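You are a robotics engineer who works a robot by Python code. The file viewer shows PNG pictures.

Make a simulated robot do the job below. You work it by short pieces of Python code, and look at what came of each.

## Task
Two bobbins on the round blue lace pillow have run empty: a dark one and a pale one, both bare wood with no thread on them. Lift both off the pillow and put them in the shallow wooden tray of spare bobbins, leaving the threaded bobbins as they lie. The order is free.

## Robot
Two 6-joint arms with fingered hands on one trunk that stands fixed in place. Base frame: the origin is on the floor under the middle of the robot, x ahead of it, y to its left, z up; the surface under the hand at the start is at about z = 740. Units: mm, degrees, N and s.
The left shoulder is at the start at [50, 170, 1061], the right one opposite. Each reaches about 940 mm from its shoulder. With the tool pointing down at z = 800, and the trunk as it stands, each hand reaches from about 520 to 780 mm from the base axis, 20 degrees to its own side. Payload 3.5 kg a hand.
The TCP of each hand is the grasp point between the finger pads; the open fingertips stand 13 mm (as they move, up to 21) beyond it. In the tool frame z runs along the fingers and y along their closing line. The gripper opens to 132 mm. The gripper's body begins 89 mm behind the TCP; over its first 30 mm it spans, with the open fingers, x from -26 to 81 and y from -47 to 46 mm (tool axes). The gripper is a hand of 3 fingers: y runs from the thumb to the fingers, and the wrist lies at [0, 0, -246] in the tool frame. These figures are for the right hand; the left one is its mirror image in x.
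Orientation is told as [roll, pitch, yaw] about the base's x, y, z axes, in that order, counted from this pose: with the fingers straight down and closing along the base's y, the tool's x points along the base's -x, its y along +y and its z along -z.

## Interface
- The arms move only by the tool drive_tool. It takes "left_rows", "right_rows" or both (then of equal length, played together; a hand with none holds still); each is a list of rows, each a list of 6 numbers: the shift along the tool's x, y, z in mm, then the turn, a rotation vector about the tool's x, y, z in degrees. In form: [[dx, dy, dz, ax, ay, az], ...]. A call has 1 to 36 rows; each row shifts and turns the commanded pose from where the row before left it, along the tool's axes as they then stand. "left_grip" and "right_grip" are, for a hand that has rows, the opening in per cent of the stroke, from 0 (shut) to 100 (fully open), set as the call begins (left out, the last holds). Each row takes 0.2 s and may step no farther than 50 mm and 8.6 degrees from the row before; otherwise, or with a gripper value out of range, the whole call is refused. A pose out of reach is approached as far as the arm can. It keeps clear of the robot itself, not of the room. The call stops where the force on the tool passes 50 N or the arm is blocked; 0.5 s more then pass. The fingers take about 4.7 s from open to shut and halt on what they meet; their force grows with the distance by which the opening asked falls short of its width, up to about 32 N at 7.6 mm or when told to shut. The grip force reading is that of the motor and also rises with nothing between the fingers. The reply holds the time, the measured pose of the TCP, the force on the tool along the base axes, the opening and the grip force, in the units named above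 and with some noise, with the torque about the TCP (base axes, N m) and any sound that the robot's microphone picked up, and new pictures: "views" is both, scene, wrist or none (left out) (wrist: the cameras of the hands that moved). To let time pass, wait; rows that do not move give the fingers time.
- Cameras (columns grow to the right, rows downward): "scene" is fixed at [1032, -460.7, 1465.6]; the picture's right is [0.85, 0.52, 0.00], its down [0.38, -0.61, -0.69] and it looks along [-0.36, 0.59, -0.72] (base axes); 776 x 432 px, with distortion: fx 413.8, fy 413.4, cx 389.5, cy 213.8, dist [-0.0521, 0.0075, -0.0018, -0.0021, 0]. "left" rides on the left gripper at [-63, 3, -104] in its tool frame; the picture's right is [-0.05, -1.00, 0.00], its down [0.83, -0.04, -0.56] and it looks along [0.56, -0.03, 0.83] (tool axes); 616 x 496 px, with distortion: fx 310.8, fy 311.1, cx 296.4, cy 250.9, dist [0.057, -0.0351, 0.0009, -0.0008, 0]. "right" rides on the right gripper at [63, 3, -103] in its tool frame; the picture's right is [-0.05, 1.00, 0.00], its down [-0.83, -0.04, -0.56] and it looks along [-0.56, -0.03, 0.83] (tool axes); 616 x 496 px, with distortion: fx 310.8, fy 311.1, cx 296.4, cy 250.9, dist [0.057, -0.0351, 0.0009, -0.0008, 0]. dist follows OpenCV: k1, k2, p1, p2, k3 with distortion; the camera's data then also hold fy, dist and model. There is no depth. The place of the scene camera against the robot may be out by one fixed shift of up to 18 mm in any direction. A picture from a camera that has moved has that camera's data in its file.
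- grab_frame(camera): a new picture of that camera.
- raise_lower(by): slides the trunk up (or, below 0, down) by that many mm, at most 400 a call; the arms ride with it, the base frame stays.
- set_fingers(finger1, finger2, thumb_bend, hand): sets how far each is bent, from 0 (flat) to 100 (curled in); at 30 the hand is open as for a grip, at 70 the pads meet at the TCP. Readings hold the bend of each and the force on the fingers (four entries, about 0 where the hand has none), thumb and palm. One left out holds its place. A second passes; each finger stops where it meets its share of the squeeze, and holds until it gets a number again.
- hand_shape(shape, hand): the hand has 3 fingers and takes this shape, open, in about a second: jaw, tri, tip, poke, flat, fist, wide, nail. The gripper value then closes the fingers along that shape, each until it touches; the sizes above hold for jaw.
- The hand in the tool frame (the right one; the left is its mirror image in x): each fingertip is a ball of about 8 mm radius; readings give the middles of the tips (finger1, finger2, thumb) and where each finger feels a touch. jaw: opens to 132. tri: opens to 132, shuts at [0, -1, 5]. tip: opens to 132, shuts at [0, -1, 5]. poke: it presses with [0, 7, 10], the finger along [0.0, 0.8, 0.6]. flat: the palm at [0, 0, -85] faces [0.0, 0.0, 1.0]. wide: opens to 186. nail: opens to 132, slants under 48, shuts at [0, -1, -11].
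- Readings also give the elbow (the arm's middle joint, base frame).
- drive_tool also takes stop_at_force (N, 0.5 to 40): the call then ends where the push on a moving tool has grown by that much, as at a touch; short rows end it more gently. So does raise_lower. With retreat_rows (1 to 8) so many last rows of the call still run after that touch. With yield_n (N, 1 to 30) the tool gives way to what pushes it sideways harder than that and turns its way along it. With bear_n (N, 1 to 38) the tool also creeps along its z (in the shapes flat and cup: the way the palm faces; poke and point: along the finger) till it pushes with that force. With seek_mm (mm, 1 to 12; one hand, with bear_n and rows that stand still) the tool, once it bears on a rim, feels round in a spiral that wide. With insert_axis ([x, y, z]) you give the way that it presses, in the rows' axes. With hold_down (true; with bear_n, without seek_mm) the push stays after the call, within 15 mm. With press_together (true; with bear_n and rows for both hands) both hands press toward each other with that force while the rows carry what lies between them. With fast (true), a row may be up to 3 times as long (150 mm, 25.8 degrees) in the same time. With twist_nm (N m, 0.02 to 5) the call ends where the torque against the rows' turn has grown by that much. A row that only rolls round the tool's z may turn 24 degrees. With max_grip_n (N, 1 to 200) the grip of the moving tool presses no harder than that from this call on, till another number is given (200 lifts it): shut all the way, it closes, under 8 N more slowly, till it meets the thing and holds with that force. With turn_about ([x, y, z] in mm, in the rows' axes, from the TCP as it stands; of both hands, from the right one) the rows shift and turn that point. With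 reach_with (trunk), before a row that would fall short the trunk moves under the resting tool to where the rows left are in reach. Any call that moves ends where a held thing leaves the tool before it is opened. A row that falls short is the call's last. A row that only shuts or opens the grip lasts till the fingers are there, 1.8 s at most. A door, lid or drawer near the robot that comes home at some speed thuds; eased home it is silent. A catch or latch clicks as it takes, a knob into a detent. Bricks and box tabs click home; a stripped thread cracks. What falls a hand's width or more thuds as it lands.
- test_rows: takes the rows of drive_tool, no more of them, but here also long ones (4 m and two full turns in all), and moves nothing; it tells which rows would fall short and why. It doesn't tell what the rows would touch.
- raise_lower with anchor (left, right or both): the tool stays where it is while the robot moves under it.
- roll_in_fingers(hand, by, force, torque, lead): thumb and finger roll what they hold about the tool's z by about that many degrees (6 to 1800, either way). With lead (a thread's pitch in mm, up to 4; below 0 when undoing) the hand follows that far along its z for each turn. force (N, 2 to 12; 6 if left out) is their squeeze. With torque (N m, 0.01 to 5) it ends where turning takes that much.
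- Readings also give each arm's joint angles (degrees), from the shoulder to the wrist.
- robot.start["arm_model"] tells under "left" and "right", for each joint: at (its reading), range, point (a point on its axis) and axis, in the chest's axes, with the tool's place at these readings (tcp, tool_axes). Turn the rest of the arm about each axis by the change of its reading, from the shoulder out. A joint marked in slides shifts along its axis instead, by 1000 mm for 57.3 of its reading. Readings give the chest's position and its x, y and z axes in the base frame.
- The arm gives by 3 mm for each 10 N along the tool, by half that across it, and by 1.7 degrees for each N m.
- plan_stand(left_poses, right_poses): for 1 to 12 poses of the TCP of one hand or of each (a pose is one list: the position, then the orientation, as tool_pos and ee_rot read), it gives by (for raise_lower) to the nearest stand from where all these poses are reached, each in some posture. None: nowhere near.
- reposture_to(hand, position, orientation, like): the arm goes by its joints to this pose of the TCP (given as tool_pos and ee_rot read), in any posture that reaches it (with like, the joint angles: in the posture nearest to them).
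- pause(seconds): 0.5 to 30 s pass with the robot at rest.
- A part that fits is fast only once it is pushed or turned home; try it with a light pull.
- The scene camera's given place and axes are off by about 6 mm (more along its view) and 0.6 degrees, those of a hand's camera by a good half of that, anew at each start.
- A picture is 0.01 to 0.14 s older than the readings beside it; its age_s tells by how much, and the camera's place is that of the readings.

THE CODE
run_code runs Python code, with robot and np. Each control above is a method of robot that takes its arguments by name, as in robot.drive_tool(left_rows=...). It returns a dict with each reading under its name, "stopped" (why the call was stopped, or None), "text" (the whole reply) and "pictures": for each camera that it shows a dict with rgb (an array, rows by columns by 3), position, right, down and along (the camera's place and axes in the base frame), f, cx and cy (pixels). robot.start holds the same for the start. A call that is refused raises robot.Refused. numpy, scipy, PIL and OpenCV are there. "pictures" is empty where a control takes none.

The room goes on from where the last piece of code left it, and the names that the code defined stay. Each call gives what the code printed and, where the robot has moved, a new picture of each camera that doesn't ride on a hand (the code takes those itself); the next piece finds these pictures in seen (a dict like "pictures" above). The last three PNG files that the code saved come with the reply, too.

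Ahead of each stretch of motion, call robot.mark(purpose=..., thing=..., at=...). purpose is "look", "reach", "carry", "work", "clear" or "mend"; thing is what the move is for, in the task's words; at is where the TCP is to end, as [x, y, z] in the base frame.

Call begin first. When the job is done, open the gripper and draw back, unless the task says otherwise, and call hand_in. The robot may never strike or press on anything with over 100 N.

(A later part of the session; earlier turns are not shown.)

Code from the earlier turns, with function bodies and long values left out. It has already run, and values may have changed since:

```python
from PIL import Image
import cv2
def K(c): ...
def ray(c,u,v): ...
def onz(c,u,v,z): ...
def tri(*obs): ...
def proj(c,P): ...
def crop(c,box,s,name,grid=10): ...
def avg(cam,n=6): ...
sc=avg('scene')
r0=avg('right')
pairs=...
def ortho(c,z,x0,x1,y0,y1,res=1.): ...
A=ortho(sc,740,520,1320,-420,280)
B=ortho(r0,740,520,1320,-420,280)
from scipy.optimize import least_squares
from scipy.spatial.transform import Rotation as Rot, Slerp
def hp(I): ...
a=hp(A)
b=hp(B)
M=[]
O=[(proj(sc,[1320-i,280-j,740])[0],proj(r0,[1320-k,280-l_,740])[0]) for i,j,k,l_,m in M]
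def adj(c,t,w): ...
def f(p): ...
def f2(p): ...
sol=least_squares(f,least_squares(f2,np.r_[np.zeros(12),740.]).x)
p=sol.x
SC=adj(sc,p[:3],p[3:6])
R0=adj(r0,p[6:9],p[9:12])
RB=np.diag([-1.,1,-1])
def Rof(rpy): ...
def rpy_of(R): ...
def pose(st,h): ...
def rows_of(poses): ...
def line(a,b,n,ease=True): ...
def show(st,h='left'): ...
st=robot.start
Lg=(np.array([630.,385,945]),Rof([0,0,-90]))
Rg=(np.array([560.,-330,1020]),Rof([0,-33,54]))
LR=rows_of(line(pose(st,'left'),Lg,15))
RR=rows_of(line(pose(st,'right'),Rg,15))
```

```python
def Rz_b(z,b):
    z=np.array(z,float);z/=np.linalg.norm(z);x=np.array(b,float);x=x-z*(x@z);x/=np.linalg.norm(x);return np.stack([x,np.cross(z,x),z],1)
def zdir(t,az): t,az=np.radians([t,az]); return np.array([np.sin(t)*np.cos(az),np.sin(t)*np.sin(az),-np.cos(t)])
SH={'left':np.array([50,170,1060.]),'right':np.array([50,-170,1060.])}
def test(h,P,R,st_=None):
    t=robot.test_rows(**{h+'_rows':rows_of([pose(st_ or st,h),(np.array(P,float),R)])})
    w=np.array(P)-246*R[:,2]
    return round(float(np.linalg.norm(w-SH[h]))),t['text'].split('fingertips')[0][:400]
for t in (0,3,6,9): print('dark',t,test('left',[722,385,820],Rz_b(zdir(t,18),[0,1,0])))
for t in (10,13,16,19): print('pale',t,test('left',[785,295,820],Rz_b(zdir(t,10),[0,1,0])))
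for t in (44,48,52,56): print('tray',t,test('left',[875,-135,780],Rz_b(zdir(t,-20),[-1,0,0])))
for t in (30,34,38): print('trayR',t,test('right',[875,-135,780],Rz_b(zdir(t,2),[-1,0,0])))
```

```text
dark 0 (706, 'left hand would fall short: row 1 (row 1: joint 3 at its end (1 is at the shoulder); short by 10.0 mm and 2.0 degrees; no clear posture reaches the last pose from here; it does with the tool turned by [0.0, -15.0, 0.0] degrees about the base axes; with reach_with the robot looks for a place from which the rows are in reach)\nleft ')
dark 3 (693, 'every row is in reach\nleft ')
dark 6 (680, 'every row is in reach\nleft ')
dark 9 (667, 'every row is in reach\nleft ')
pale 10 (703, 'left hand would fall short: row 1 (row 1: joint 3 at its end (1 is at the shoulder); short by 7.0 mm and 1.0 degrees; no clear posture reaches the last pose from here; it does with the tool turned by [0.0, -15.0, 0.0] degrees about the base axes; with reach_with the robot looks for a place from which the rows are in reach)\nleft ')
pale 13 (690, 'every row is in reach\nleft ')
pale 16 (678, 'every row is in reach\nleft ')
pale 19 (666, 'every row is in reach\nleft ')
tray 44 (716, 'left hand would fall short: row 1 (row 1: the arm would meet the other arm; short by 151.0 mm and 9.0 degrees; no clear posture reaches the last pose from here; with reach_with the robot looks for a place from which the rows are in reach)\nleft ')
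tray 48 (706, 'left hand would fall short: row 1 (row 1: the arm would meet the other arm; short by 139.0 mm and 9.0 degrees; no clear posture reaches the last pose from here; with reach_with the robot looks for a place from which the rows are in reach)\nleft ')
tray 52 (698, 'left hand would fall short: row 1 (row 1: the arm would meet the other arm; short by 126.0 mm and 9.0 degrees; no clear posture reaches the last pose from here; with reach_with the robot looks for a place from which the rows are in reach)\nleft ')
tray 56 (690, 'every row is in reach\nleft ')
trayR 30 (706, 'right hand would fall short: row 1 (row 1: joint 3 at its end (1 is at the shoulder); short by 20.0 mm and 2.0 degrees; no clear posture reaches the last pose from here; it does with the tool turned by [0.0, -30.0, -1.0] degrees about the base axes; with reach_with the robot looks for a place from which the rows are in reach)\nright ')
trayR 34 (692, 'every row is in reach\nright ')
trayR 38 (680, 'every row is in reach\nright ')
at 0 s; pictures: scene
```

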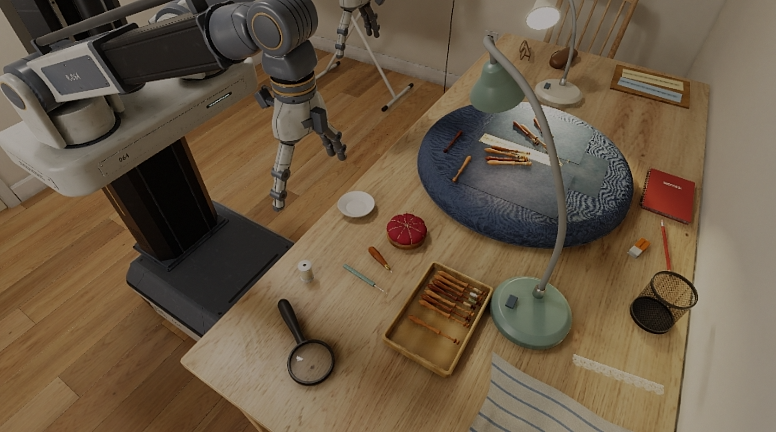

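```python
robot.mark(purpose='reach',thing='dark empty bobbin',at=[630,385,945])
s1=robot.hand_shape(shape='nail',hand='left'); show(s1)
st=robot.drive_tool(left_rows=LR,right_rows=RR,left_grip=24)
show(st);show(st,'right')
l1=avg('left');r1=avg('right')
crop(l1,(0,0,616,496),2,'a.png',50);crop(r1,(0,0,616,496),2,'b.png',50)
```

```text
stopped None t 0.9
  left_tool_pos [428.2, 373.7, 1008.9]
  left_ee_rot [0.0, 0.1, -0.1]
  left_ft_force [0.5, 0.1, 0.2]
  left_moment [-0.02, 0.06, 0.02]
  left_finger_gap 131.5
  left_gripper_force 0.0
  left_shape nail
  left_bend [30.0, 30.0, 30.0]
  left_finger forces [0.0, 0.1, 0.0, 0.0, 0.1, 0.1]
  left_fingertips [[-11.4, 73.9, 4.7], [12.0, 73.4, 4.8], [-0.4, -75.2, 3.9]]
  left_joint angles [28.2, 114.4, 0.0, 3.0, 0.0, -114.5, 61.7]
  left_elbow [349.8, 329.8, 1214.5]
  chest position [1.0, 0.3, 1058.5]
stopped None t 5.1
  left_tool_pos [630.8, 384.7, 946.1]
  left_ee_rot [0.0, 0.1, -89.8]
  left_ft_force [0.0, 0.1, 0.1]
  left_moment [-0.03, -0.01, -0.04]
  left_finger_gap 31.9
  left_gripper_force 0.0
  left_shape nail
  left_bend [65.0, 65.0, 49.0]
  left_finger forces [0.1, 0.0, 0.0, 0.0, 0.1, 0.0]
  left_fingertips [[-11.8, 23.2, -11.4], [12.1, 23.8, -10.5], [0.1, -24.1, -12.1]]
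  left_joint angles [20.2, 102.1, 0.0, 12.2, -0.2, -102.1, -20.0]
  left_elbow [537.4, 349.4, 1174.3]
  chest position [1.0, -0.1, 1058.5]
stopped None t 5.1
  right_tool_pos [559.4, -328.7, 1021.0]
  right_ee_rot [0.3, -33.0, 53.7]
  right_ft_force [0.5, -0.4, 0.5]
  right_moment [-0.01, -0.01, 0.02]
  right_finger_gap 131.8
  right_gripper_force 0.2
  right_shape jaw
  right_bend [30.0, 30.0, 30.0]
  right_finger forces [0.0, 0.0, 0.0, 0.0, 0.1, 0.0]
  right_fingertips [[11.8, 73.7, 5.1], [-12.2, 73.4, 4.8], [-0.7, -75.6, 5.0]]
  right_joint angles [31.9, 108.4, 0.0, 6.4, 33.9, -103.1, -166.2]
  right_elbow [397.1, -387.4, 1196.4]
  chest position [1.0, -0.1, 1058.5]
at 5 s; pictures: scene, a.png, b.png
```

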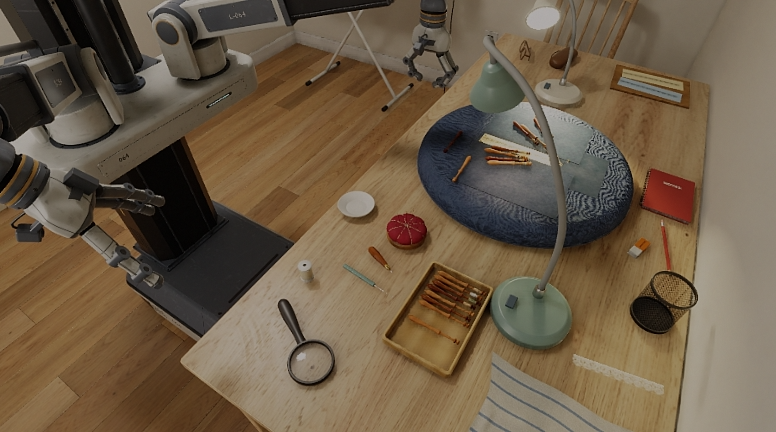

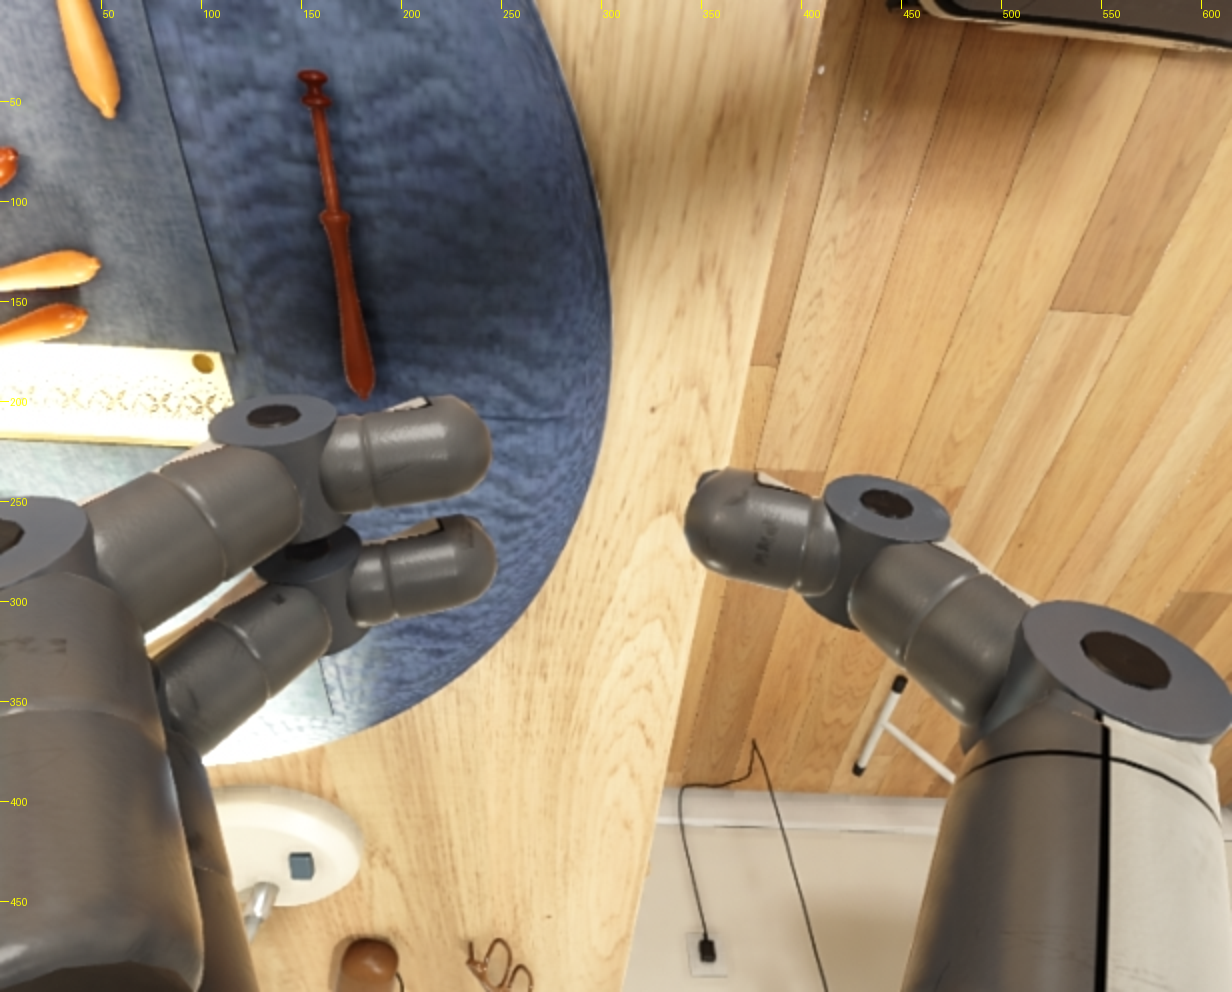

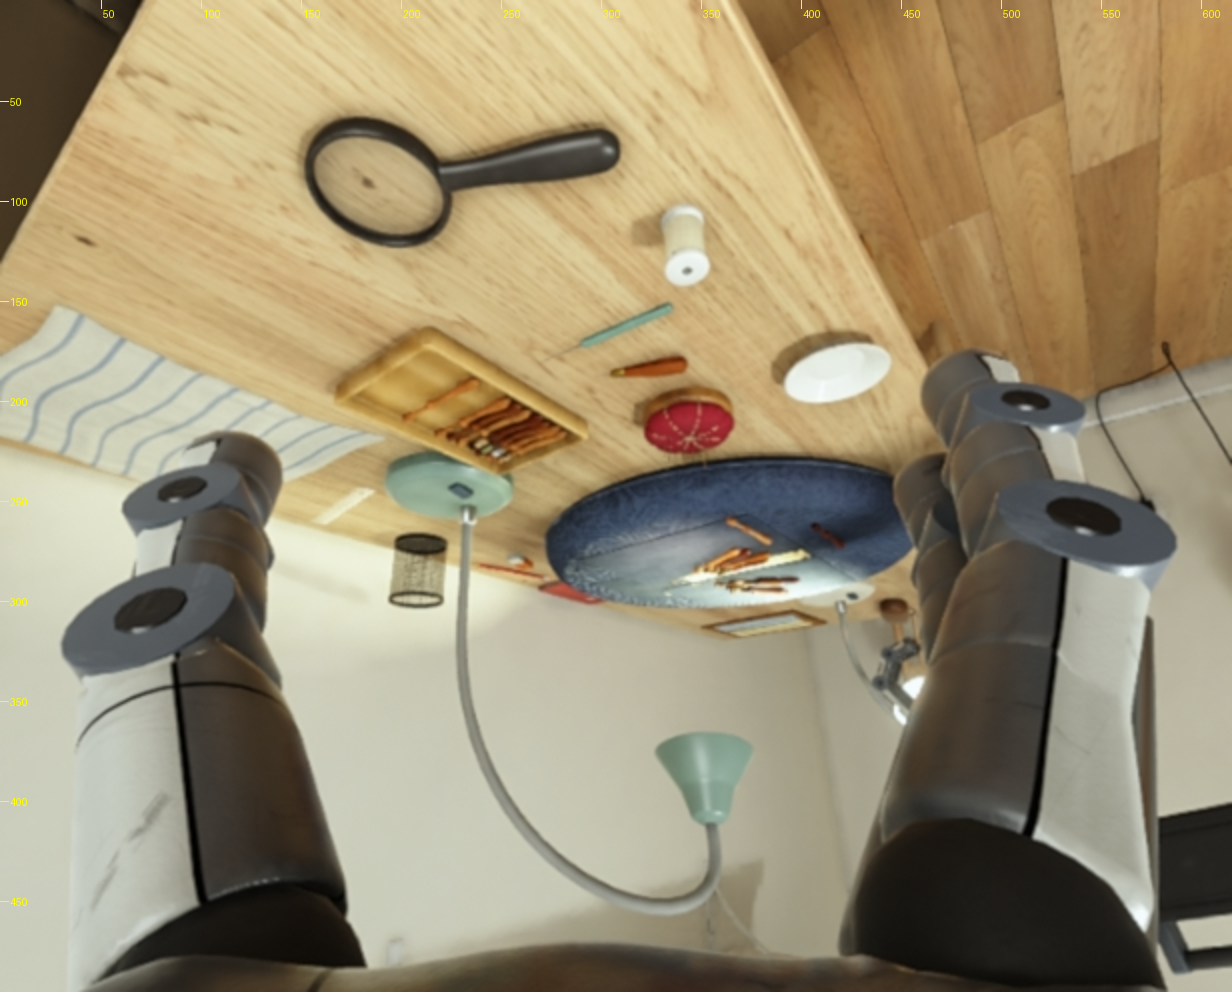

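```python
crop(l1,(0,0,220,230),5,'a.png')
crop(r1,(320,240,440,310),10,'b.png')
s1c=avg('scene')
crop(s1c,(390,0,480,100),10,'c.png')
print('shade top',tri((SC,492.5,62),(r1,356,411)))
print('shade rim',tri((SC,497,93),(r1,352,375)))
print('dark head',tri((SC,444,151.5),(l1,155.5,36)),tri((r1,405,262),(l1,155.5,36)))
print('dark butt',tri((SC,461,130),(l1,181,199)),tri((r1,421,273),(l1,181,199)))
print('pale butt',tri((SC,469.5,155.5),(l1,55.5,58)),tri((r1,386,271),(l1,55.5,58)))
print('pale head',tri((SC,453,180.5),(r1,362,259)))
print('spool',tri((r0,267,81),(r1,343,135)),'cush',tri((r0,454,186.5),(r1,345,219)),'knot',tri((r0,144,301.5),(r1,42,120)))
```

```text
shade top (array([ 834. ,  201.3, 1120.7]), [1.9, 1.9])
shade rim (array([ 847. ,  223. , 1055.1]), [1.9, 1.9])
dark head (array([721.2, 323.1, 806.5]), [3.5, 3.5]) (array([726.7, 325.3, 798.3]), [0.6, 0.6])
dark butt (array([720.5, 430.8, 809.8]), [5.0, 5.0]) (array([727.2, 440.6, 798.1]), [1.7, 1.7])
pale butt (array([784.3, 337.8, 811.4]), [4.2, 4.2]) (array([787.4, 341.2, 805.5]), [4.0, 4.0])
pale head (array([788.7, 224.9, 806.5]), [5.2, 5.2])
spool (array([ 630.6, -130. ,  779.1]), [0.4, 0.4]) cush (array([750.8,  78.9, 770.1]), [1.3, 1.3]) knot (array([ 944.4, -370.2,  735.7]), [0.5, 0.5])
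at 5 s; pictures: a.png, b.png, c.png
```

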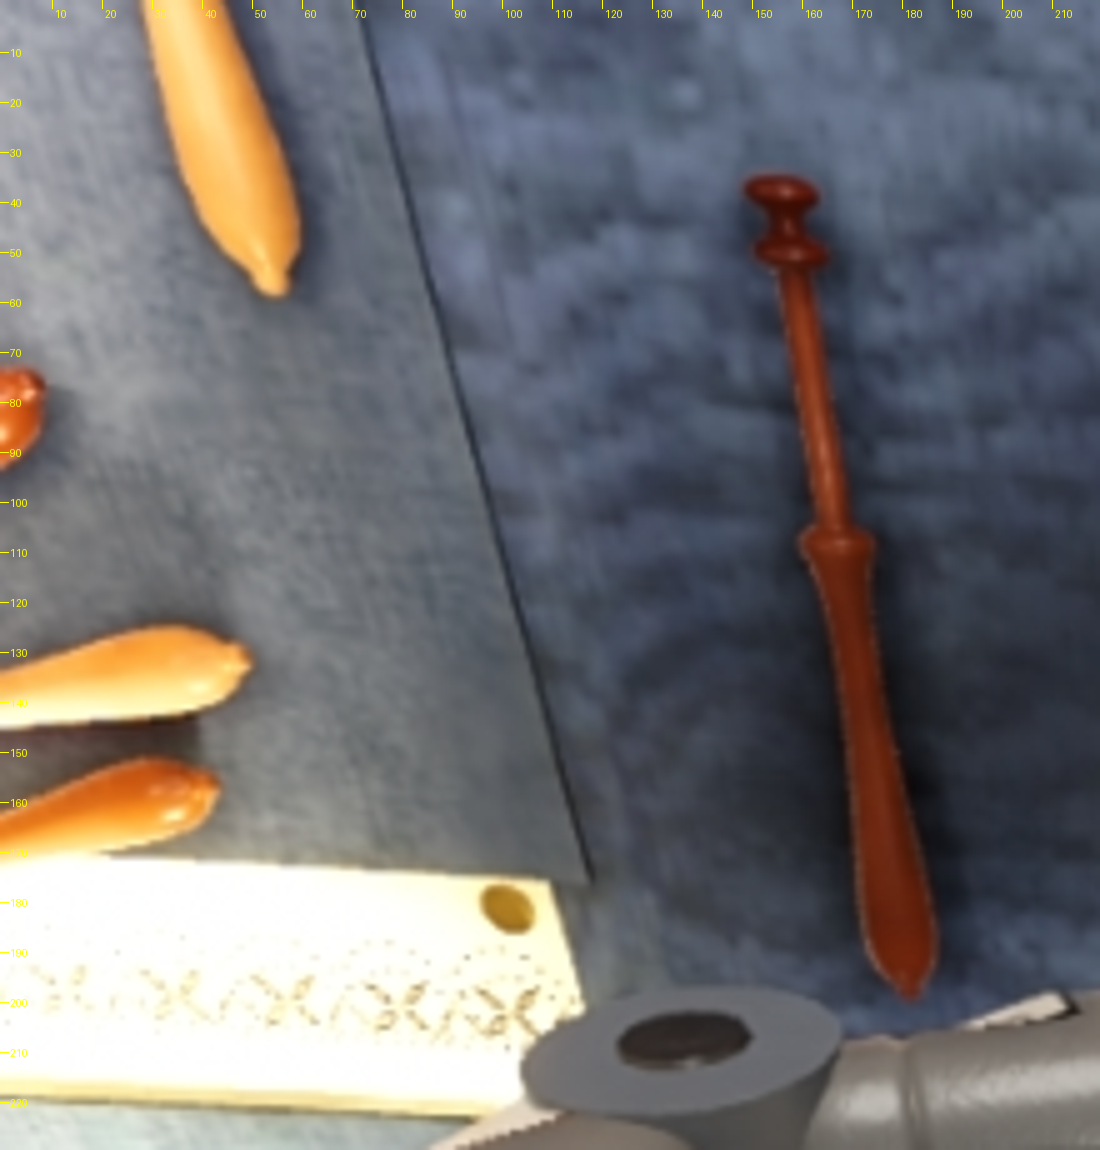

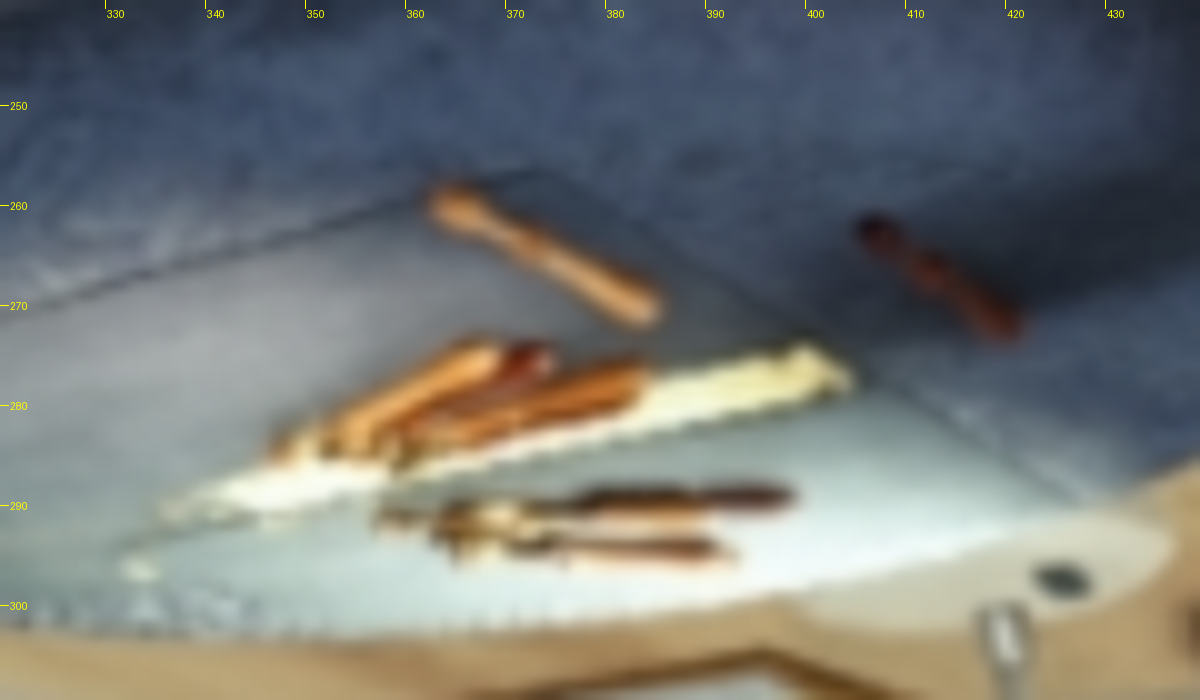

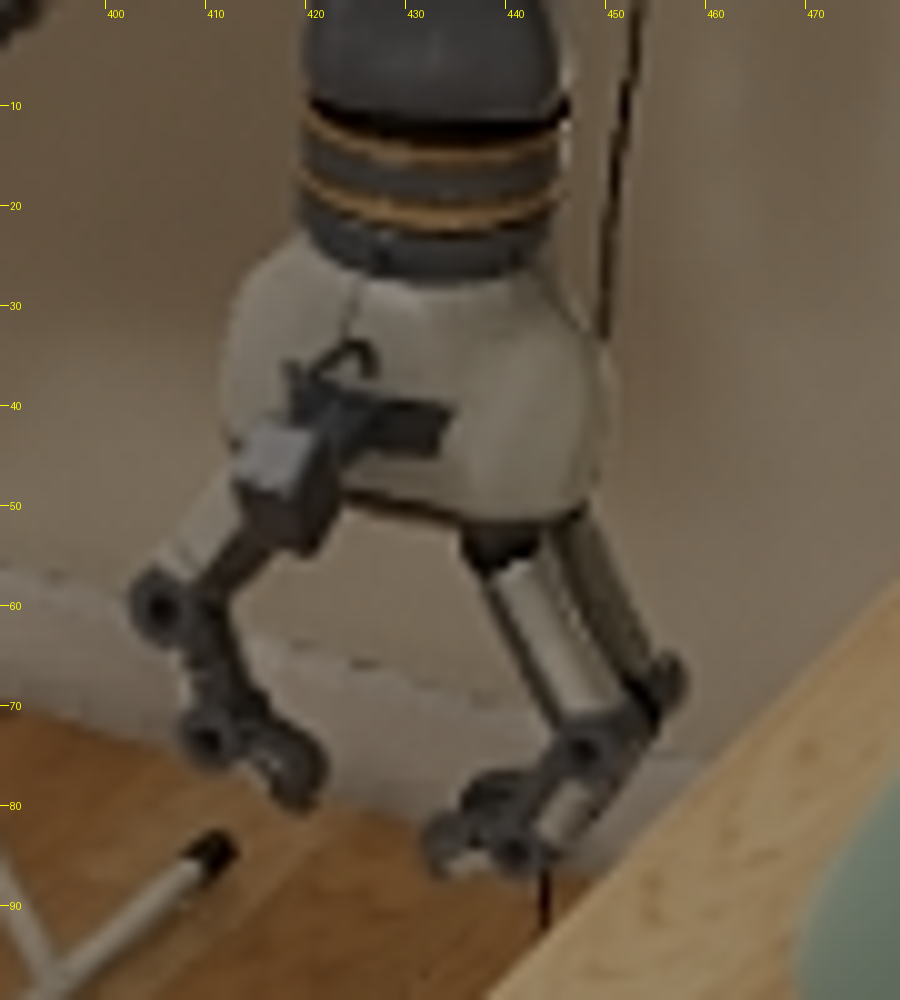

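```python
def tips_overlay(c,s,h,box,sc_,name):
    from PIL import ImageDraw
    crop(c,box,sc_,name)
    im=Image.open(name);d=ImageDraw.Draw(im);P,R=pose(s,h)
    for t in s[h+'_fingertips']:
        W=P+R@np.array(t);v=W-c['position'];D=np.linalg.norm(v);v/=D
        e1=np.cross(v,[0,0,1.]);e1/=np.linalg.norm(e1);e2=np.cross(v,e1)
        pts=proj(c,[W+8.03*(np.cos(a)*e1+np.sin(a)*e2) for a in np.linspace(0,2*np.pi,40)])
        for u,vv in pts:
            x=(u-box[0]+.5)*sc_;y=(vv-box[1]+.5)*sc_;d.ellipse([x-1,y-1,x+1,y+1],fill='lime')
        print(proj(c,W).round(1))
    im.save(name)
tips_overlay(l1,st,'left',(180,180,420,320),6,'a.png')
tips_overlay(SC|{'rgb':s1c['rgb']},st,'left',(395,55,465,100),14,'b.png')
tips_overlay(SC|{'rgb':s1c['rgb']},st,'right',(110,180,180,300),9,'c.png')
```

```text
[[233.  225.9]]
[[235.6 279.6]]
[[367.  261.8]]
[[435.5  80.7]]
[[440.1  77. ]]
[[420.4  73.3]]
[[142.2 209.1]]
[[152.8 199.3]]
[[149.6 282.1]]
at 5 s; pictures: a.png, b.png, c.png
```

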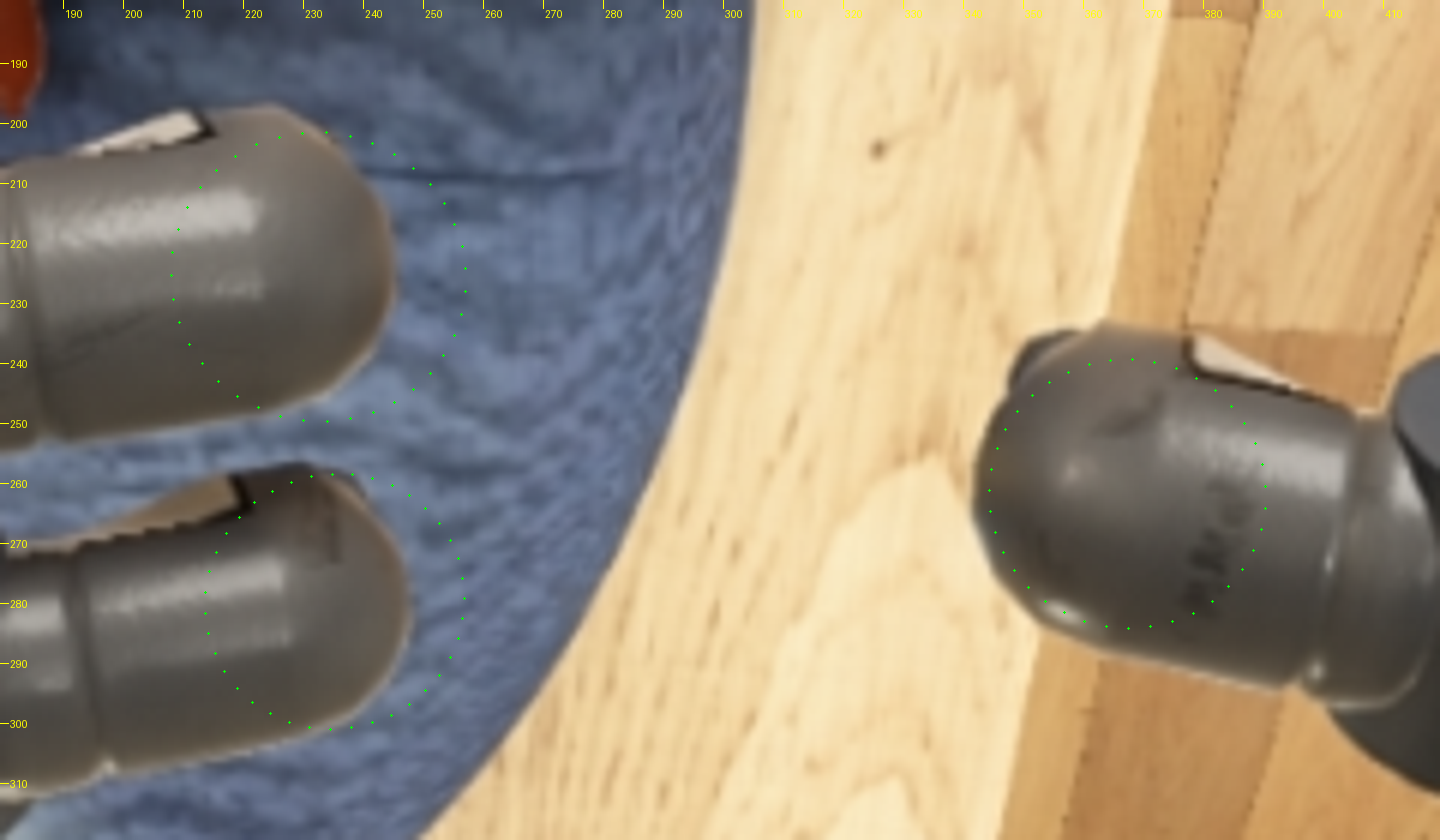

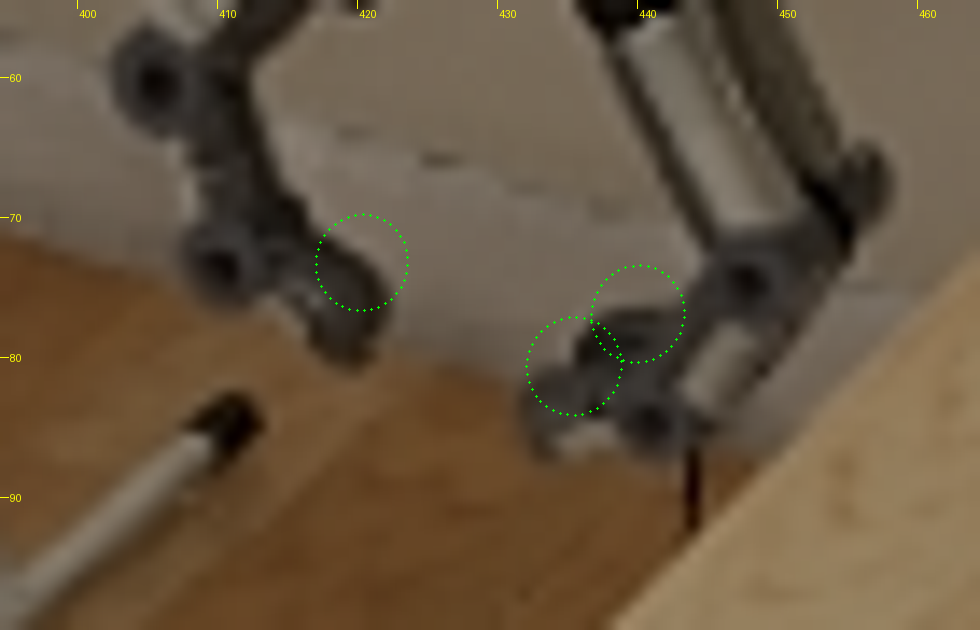

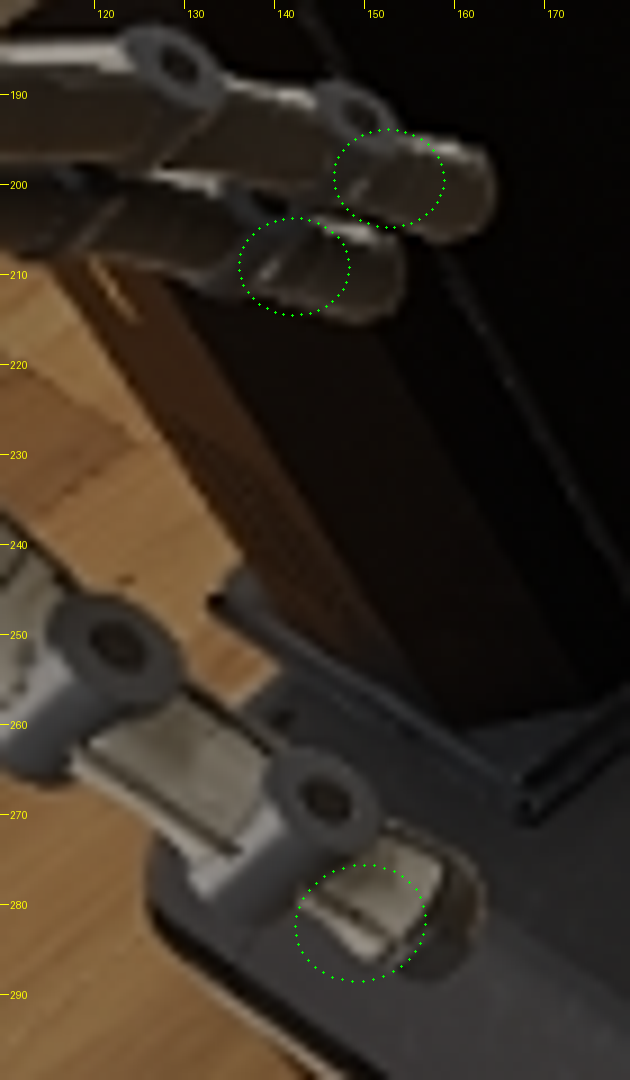

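```python
def adjc(c,q):  # correction in the camera's own axes
    B_=np.stack([c['right'],c['down'],c['along']],1)
    return adj(c,B_@q[:3],B_@q[3:])
views={'s':(sc,0),'r0':(r0,1),'r1':(r1,1),'l1':(l1,2)}
obs={k:{'s':a_,'r0':b_} for k,(a_,b_) in pairs.items() if k!='tablecorner'}
obs['spool']['r1']=(343,135);obs['cushion']['r1']=(345,219);obs['pale head']['r1']=(362.7,259.3);obs['switch']['r1']=(230,245)
obs['hooktail']['r1']=(335.5,153);obs['knot']={'r0':(144,301.5),'r1':(42,120)}
obs['dark head']={'s':(444,151),'r1':(405.8,262),'l1':(155.6,35.5)}
obs['dark butt']={'s':(461,130),'r1':(421,272.7),'l1':(181.7,199)}
obs['pale butt']={'s':(469.7,155.3),'r1':(385,271.3),'l1':(55,58)}
obs['tack']={'s':(480.3,140.3),'l1':(101,181)}
obs['cardcorner']={'s':(478,140),'l1':(109.5,175.7),'r1':(400,274)}
obs['thr1']={'s':(483.5,149),'l1':(49.5,131.5)}
obs['thr2']={'s':(490.3,146.3),'l1':(43,157.5),'r1':(384.5,277)}
obs['thr3']={'s':(484.7,157.3),'l1':(8,76.5),'r1':(375,275)}
obs['shade top']={'s':(492.5,62),'r1':(356,411)}
obs['neck']={'s':(540,287.5),'r0':(403.5,362.5),'r1':(233.5,261.5)}
known=[]
for h,uv in (('left',[(434.7,83.7),(439,80),(419,76.5)]),('right',[(148.5,209.8),(158.8,200.7),(156.5,280.5)])):
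    P,R=pose(st,h)
    for t,u in zip(st[h+'_fingertips'],uv): known.append(('s',P+R@np.array(t),u,1.0 if h=='left' else 1.6))
P,R=pose(st,'left')
for t,u in zip(st['left_fingertips'],[(219,223.5),(225.5,279.5),(368.5,262)]): known.append(('l1',P+R@np.array(t),u,7))
def BA():
    names=list(obs)
    X0=np.array([tri(*[(views[v][0],*u) for v,u in obs[n].items()])[0] for n in names])
    def cams(p): return {v:adjc(c,p[6*i:6*i+6]) for v,(c,i) in views.items()}
    def f(p):
        C=cams(p);X=p[19:].reshape(-1,3);e=[]
        for n,x in zip(names,X):
            for v,u in obs[n].items(): e.append((proj(C[v],x)[0]-u)/(1.0 if v[0]=='l' else .6))
        for v,x,u,s in known: e.append((proj(C[v],x)[0]-u)/s)
        for u,v in O[::6]: e.append(np.clip((onz(C['s'],*u,p[18])-onz(C['r0'],*v,p[18]))[:2],-40,40)/1.5)
        e+= [p[:3]/11,p[3:6]/.5,p[6:9]/2.5,p[9:12]/.3,p[12:15]/2.5,p[15:18]/.3,[(p[18]-740)/6]]
        return np.concatenate(e)
    s=least_squares(f,np.r_[np.zeros(18),740,X0.ravel()],loss='soft_l1',f_scale=2)
    print(s.x[:19].round(2),np.sqrt(np.mean(s.fun**2)))
    return s.x[:18].reshape(3,6),cams(s.x),dict(zip(names,s.x[19:].reshape(-1,3)))
np.set_printoptions(suppress=True,linewidth=160)
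Q,C,X=BA()
for n in X: print(n,X[n].round(1))
```

```text
[ -3.55  11.3   -8.64  -0.35   0.48   0.01  -0.61   0.93  -5.94  -0.48   0.05  -0.27   1.55  -0.32   2.94   0.23   0.31  -0.02 741.46] 1.66051992564278
tray nearL [845.3  29.4 760.1]
tray farL [976.   29.8 762.8]
tray farR [ 977.4 -173.7  760. ]
tray nearR [ 843.9 -172.3  762.5]
bob butt [ 859.6 -106.4  751.4]
bob head [ 968.4 -106.7  752.4]
spool [ 630.8 -131.2  783.2]
cushion [751.4  78.2 776. ]
pale head [789.9 232.7 809.5]
switch [1022.6   12.8  774.4]
awl [764.2 -24.8 747.6]
hooktail [680.2 -66.8 743. ]
knot [ 948.6 -372.   740.9]
dark head [720.8 325.4 806.4]
dark butt [720.7 434.9 807.1]
pale butt [784.7 341.1 810.4]
tack [782.2 424.3 804.7]
cardcorner [775.5 420.5 803.1]
thr1 [805.3 387.2 808.9]
thr2 [816.6 406.5 808.7]
thr3 [819.6 353.3 809.9]
shade top [ 836.8  208.3 1128.5]
neck [1060.3   58.2  792.5]
at 5 s; pictures: none, as the robot has not moved
```

```python
cmd={'left':Lg}
def go(P,R,n,ease=True,**kw):
    global st
    rows=rows_of(line(cmd['left'],(np.array(P,float),R),n,ease))
    st=robot.drive_tool(left_rows=rows,**kw)
    cmd['left']=(np.array(P,float),R) if not st['stopped'] else pose(st,'left')
    show(st);return st
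Rd=Rz_b(zdir(4,0),[0,1,0])
robot.mark(purpose='reach',thing='dark empty bobbin',at=[721,394,801])
go([718,394,840],Rd,8,left_grip=19)
l2=avg('left');st2=st
crop(l2,(0,0,616,496),2,'a.png',50)
tips_overlay(adjc(l2,Q[2]),st,'left',(200,150,400,330),6,'b.png')
print(proj(adjc(l2,Q[2]),[X['dark head'],X['dark butt'],X['tack']]))
```

```text
stopped None t 7.2
  left_tool_pos [719.6, 395.2, 839.8]
  left_ee_rot [3.7, -0.3, -90.0]
  left_ft_force [0.3, 0.4, 0.3]
  left_moment [0.0, -0.03, -0.02]
  left_finger_gap 23.5
  left_gripper_force 0.2
  left_shape nail
  left_bend [68.0, 68.0, 51.0]
  left_finger forces [0.0, 0.0, 0.1, 0.0, 0.1, 0.0]
  left_fingertips [[-12.6, 19.9, -10.6], [13.2, 19.9, -10.2], [0.0, -21.6, -12.0]]
  left_joint angles [19.1, 92.2, 0.0, 15.4, 1.4, -88.7, -19.1]
  left_elbow [606.6, 363.5, 1084.8]
  chest position [1.1, -0.1, 1058.5]
[[224.3 220.1]]
[[229.4 281.1]]
[[345.9 259.8]]
[[297.5454445   11.8865943 ]
 [285.7687707  270.80720751]
 [170.04248812 242.51341114]]
at 7 s; pictures: scene, a.png, b.png
```

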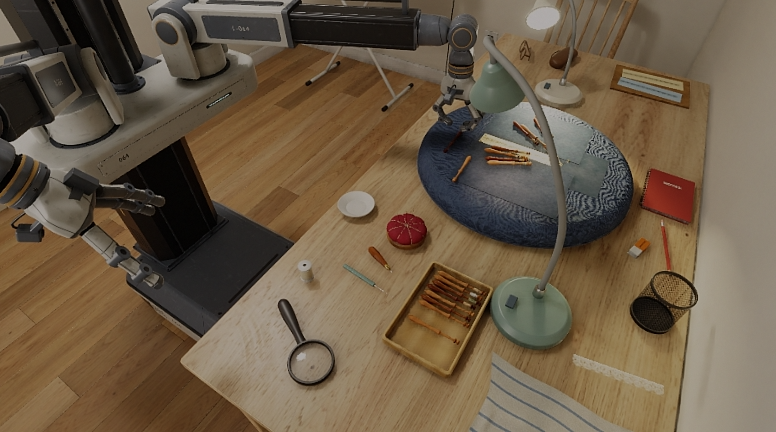

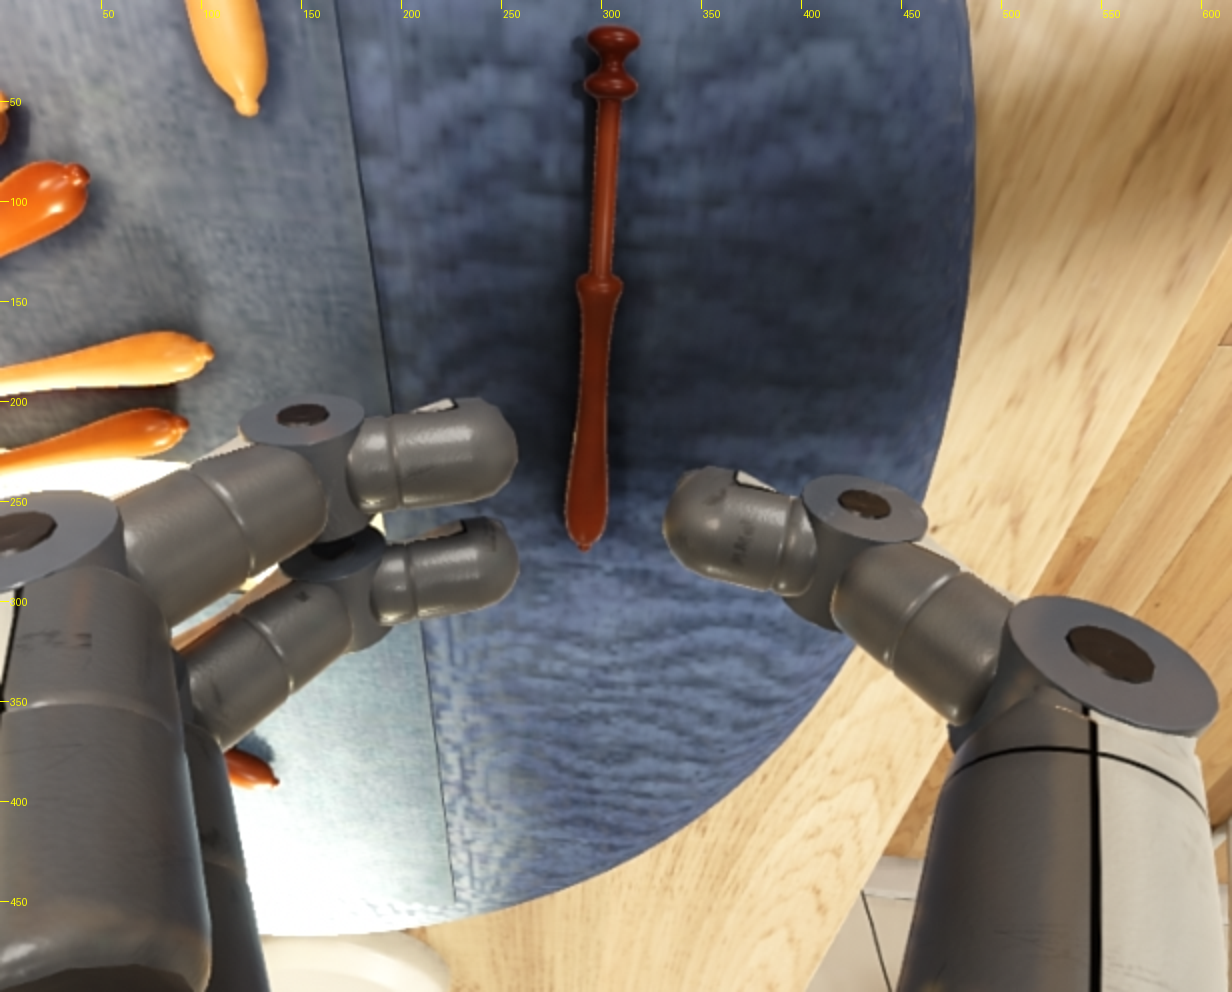

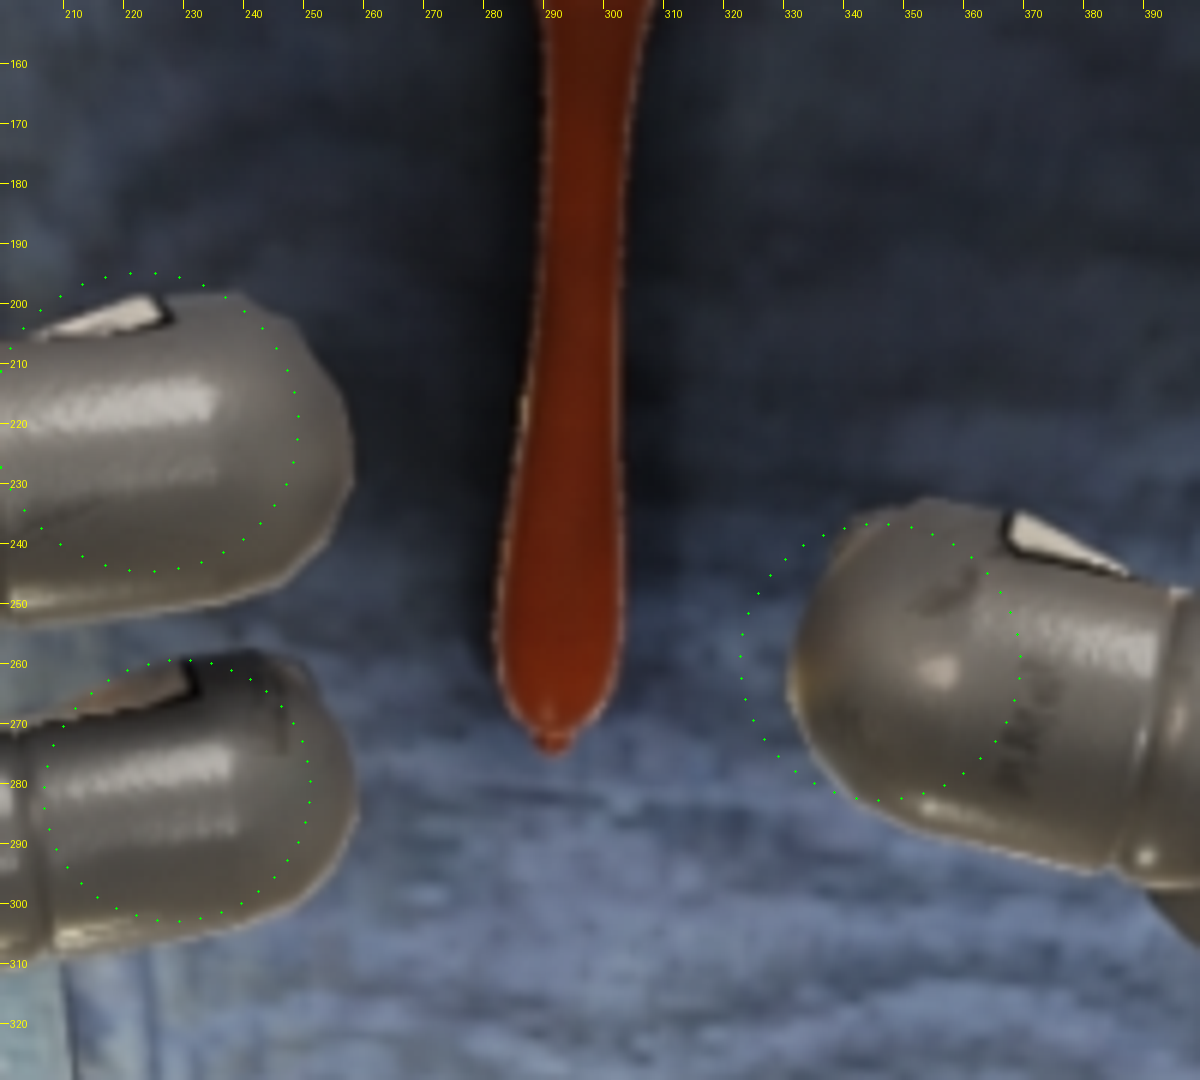

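```python
views['l2']=(l2,2)
obs['dark head']['l2']=(306.5,14.5);obs['dark butt']['l2']=(291.5,274.5);obs['pale butt']['l2']=(123.7,57)
obs['thr1']['l2']=(106.5,176);obs['thr2']['l2']=(93.5,211);obs['thr3']['l2']=(44,86.5)
obs['dark collar']={'l1':(167.2,108),'l2':(299.7,143.5)}
P,R=pose(st,'left')
for t,u in zip(st['left_fingertips'],[(232,224),(236.5,280),(358,261.5)]): known.append(('l2',P+R@np.array(t),u,5))
Q,C,X=BA()
for n in X:
    if 'l2' in obs[n]: print(n,X[n].round(1),(R.T@(X[n]-P)).round(1),tri((C['l1'],*obs[n]['l1']),(C['l2'],*obs[n]['l2'])),tri((l1,*obs[n]['l1']),(l2,*obs[n]['l2'])))
def intool(c,u,v,z,s):
    P,R=pose(s,'left');o,d=ray(c,u,v);o=R.T@(o-P);d=R.T@d;return o+d*(z-o[2])/d[2]
print([intool(C['l2'],*u,-11,st).round(1) for u in [(258.3,227),(259,283),(330.7,263)]])
print(R.T@(l2['position']-P),R.T@l2['along'],R.T@l2['right'])
```

```text
[ -2.66  10.56  -8.71  -0.37   0.42  -0.06  -0.56   0.5   -6.07  -0.49   0.13  -0.34  -2.29  -1.24   5.17   0.03   1.09  -0.03 741.01] 1.6103880358380795
dark head [720.2 327.  806.1] [-68.   -1.6  34. ] (array([720.1, 327.1, 807.3]), [0.1, 0.1]) (array([719.4, 325.1, 819.2]), [0.6, 0.6])
dark butt [719.3 435.7 807.6] [40.7 -2.3 31.9] (array([719. , 434.5, 809.7]), [0.1, 0.1]) (array([719.8, 429.5, 819.9]), [0.6, 0.6])
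pale butt [783.9 343.4 809.3] [-51.7  62.2  34.8] (array([785.9, 343.6, 805.7]), [0.1, 0.1]) (array([771.2, 338.8, 838.2]), [0.7, 0.7])
thr1 [803.7 389.4 807.6] [-5.7 81.9 37.5] (array([802.1, 388.5, 810.2]), [0.1, 0.1]) (array([796.4, 382.1, 826.8]), [1.2, 1.2])
thr2 [815.2 408.2 807. ] [13.1 93.3 38.8] (array([817.6, 409.6, 804.2]), [0.3, 0.3]) (array([815.2, 404.2, 816.3]), [1.5, 1.5])
thr3 [817.9 355.4 808.2] [-39.6  96.1  38.1] (array([830.6, 357.9, 791.6]), [0.1, 0.1]) (array([851.8, 358.2, 773.8]), [1.4, 1.4])
dark collar [719.4 367.9 809.3] [-27.2  -2.2  30.6] (array([719.4, 367.8, 809.1]), [0.3, 0.3]) (array([718.9, 364. , 822.1]), [0.3, 0.3])
[array([-11.2,  11. , -11. ]), array([ 12. ,  10.9, -11. ]), array([  1.7, -14. , -11. ])]
[ -62.94106689    1.06959062 -103.3181885 ] [ 0.55625713 -0.02855923  0.83058711] [-0.05265841 -0.99864182  0.0009339 ]
at 7 s; pictures: none, as the robot has not moved
```

```python
rows=[[0,-0.1,5,0,0,0]]*5+[[0,0,3,0,0,0],[0,0,2.5,0,0,0],[0,0,2,0,0,0]]+[[0,0,1.5,0,0,0]]*10
st=robot.drive_tool(left_rows=rows,stop_at_force=2.0); show(st)
l3=avg('left',3)
crop(l3,(120,0,480,360),3,'a.png',50)
g=robot.grab_frame(camera='left');print(g['text'])
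```

```text
stopped stopped in row 17 (left hand): the force on the tool changed by as much as was asked; the commanded pose now lies on the row's line, as far along as the tool got t 11.0
  left_tool_pos [720.5, 394.8, 799.4]
  left_ee_rot [3.7, -0.3, -90.0]
  left_ft_force [-0.1, -0.3, 0.8]
  left_moment [-0.02, 0.01, 0.02]
  left_finger_gap 23.6
  left_gripper_force 0.1
  left_shape nail
  left_bend [68.0, 68.0, 51.0]
  left_finger forces [0.0, 0.0, 0.1, 0.1, 0.5, 0.1]
  left_fingertips [[-12.6, 19.9, -10.6], [13.2, 19.9, -10.2], [0.3, -20.7, -11.5]]
  left_touch [None, None, [0.0, -21.7, -2.9]]
  left_joint angles [19.0, 88.9, 0.0, 15.5, 1.4, -85.2, -19.1]
  left_elbow [606.9, 362.3, 1048.2]
  chest position [1.1, -0.1, 1058.5]
taken
at 11 s; pictures: scene, a.png
```

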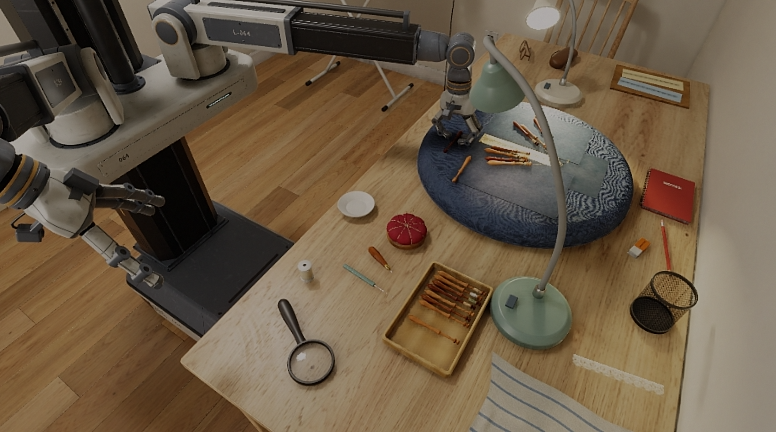

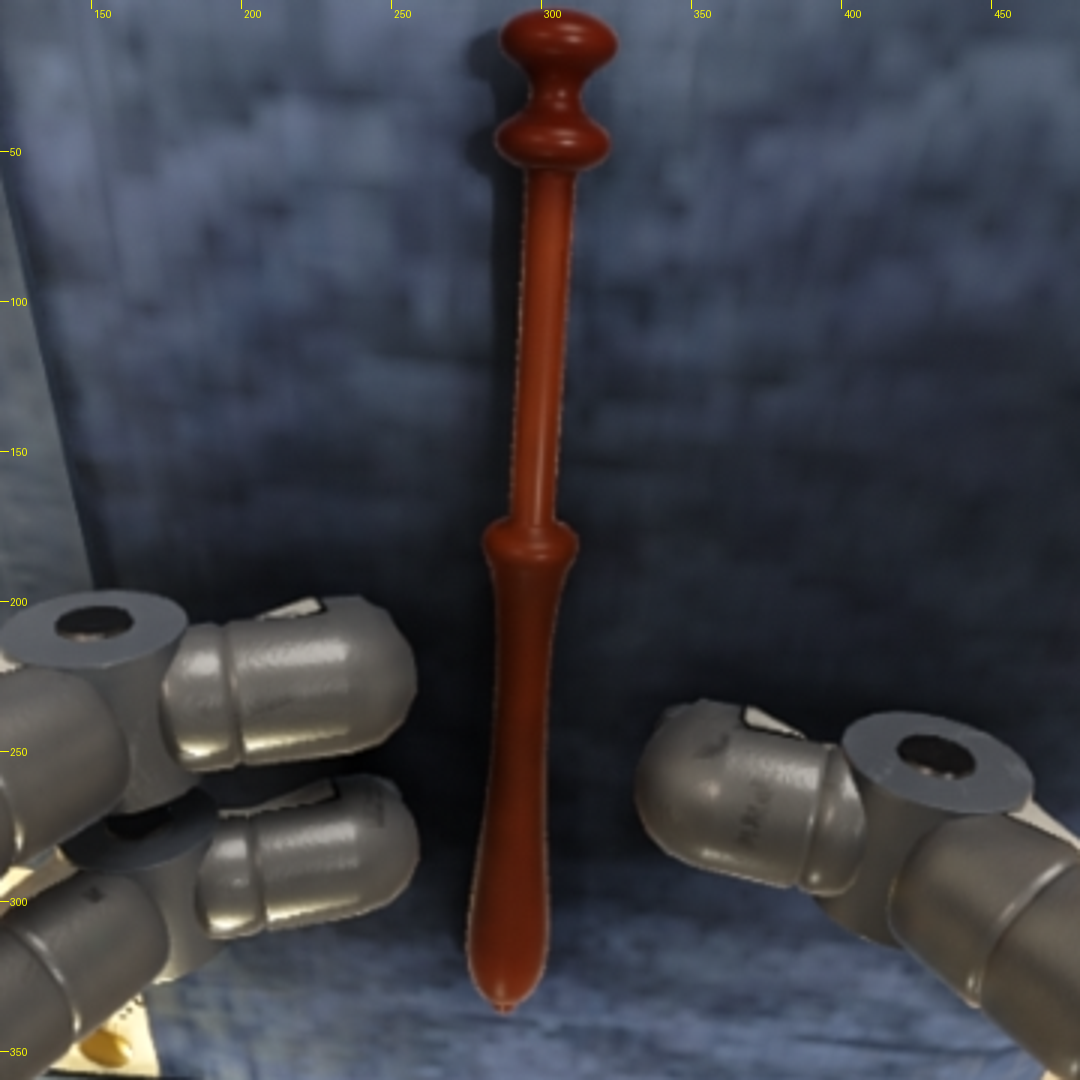

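```python
st3=st
st=robot.drive_tool(left_rows=[[0,0,0,0,0,0]]*6,left_grip=0,max_grip_n=5,bear_n=3); show(st); print(st['text'][:300])
l4=avg('left',3)
crop(l4,(120,0,480,360),3,'a.png',50)
```

```text
stopped None t 14.1
  left_tool_pos [721.0, 394.0, 797.8]
  left_ee_rot [3.9, -0.2, -90.0]
  left_ft_force [-0.3, -0.6, 2.0]
  left_mean force [-0.05, 0.04, 1.98]
  left_moment [0.0, 0.0, -0.03]
  left_finger_gap 1.8
  left_gripper_force 4.7
  left_shape nail
  left_bend [75.0, 75.0, 88.0]
  left_finger forces [2.0, 2.2, 0.0, 0.0, 4.3, 0.0]
  left_fingertips [[-11.6, 6.5, -10.9], [12.1, 7.1, -12.1], [-0.3, -10.4, -11.7]]
  left_touch [[-11.7, 1.2, -9.5], [11.8, 1.6, -8.9], [0.7, -5.5, -9.0]]
  left_joint angles [19.0, 88.6, 0.0, 15.5, 1.4, -85.0, -19.1]
  left_elbow [609.6, 361.8, 1048.2]
  chest position [0.9, -0.2, 1058.5]
time_s: 14.1
left_tool_pos: [721.0, 394.0, 797.8]
left_ee_rot: [3.9, -0.2, -90.0]
left_ft_force: [-0.3, -0.6, 2.0]
left_mean force: [-0.05, 0.04, 1.98]
left_moment: [0.0, 0.0, -0.03]
left_finger_gap: 1.8
left_gripper_force: 4.7
left_shape: nail
left_bend: [75.0, 75.0, 88.0]
left_finger forces: [2.0,
at 14 s; pictures: scene, a.png
```

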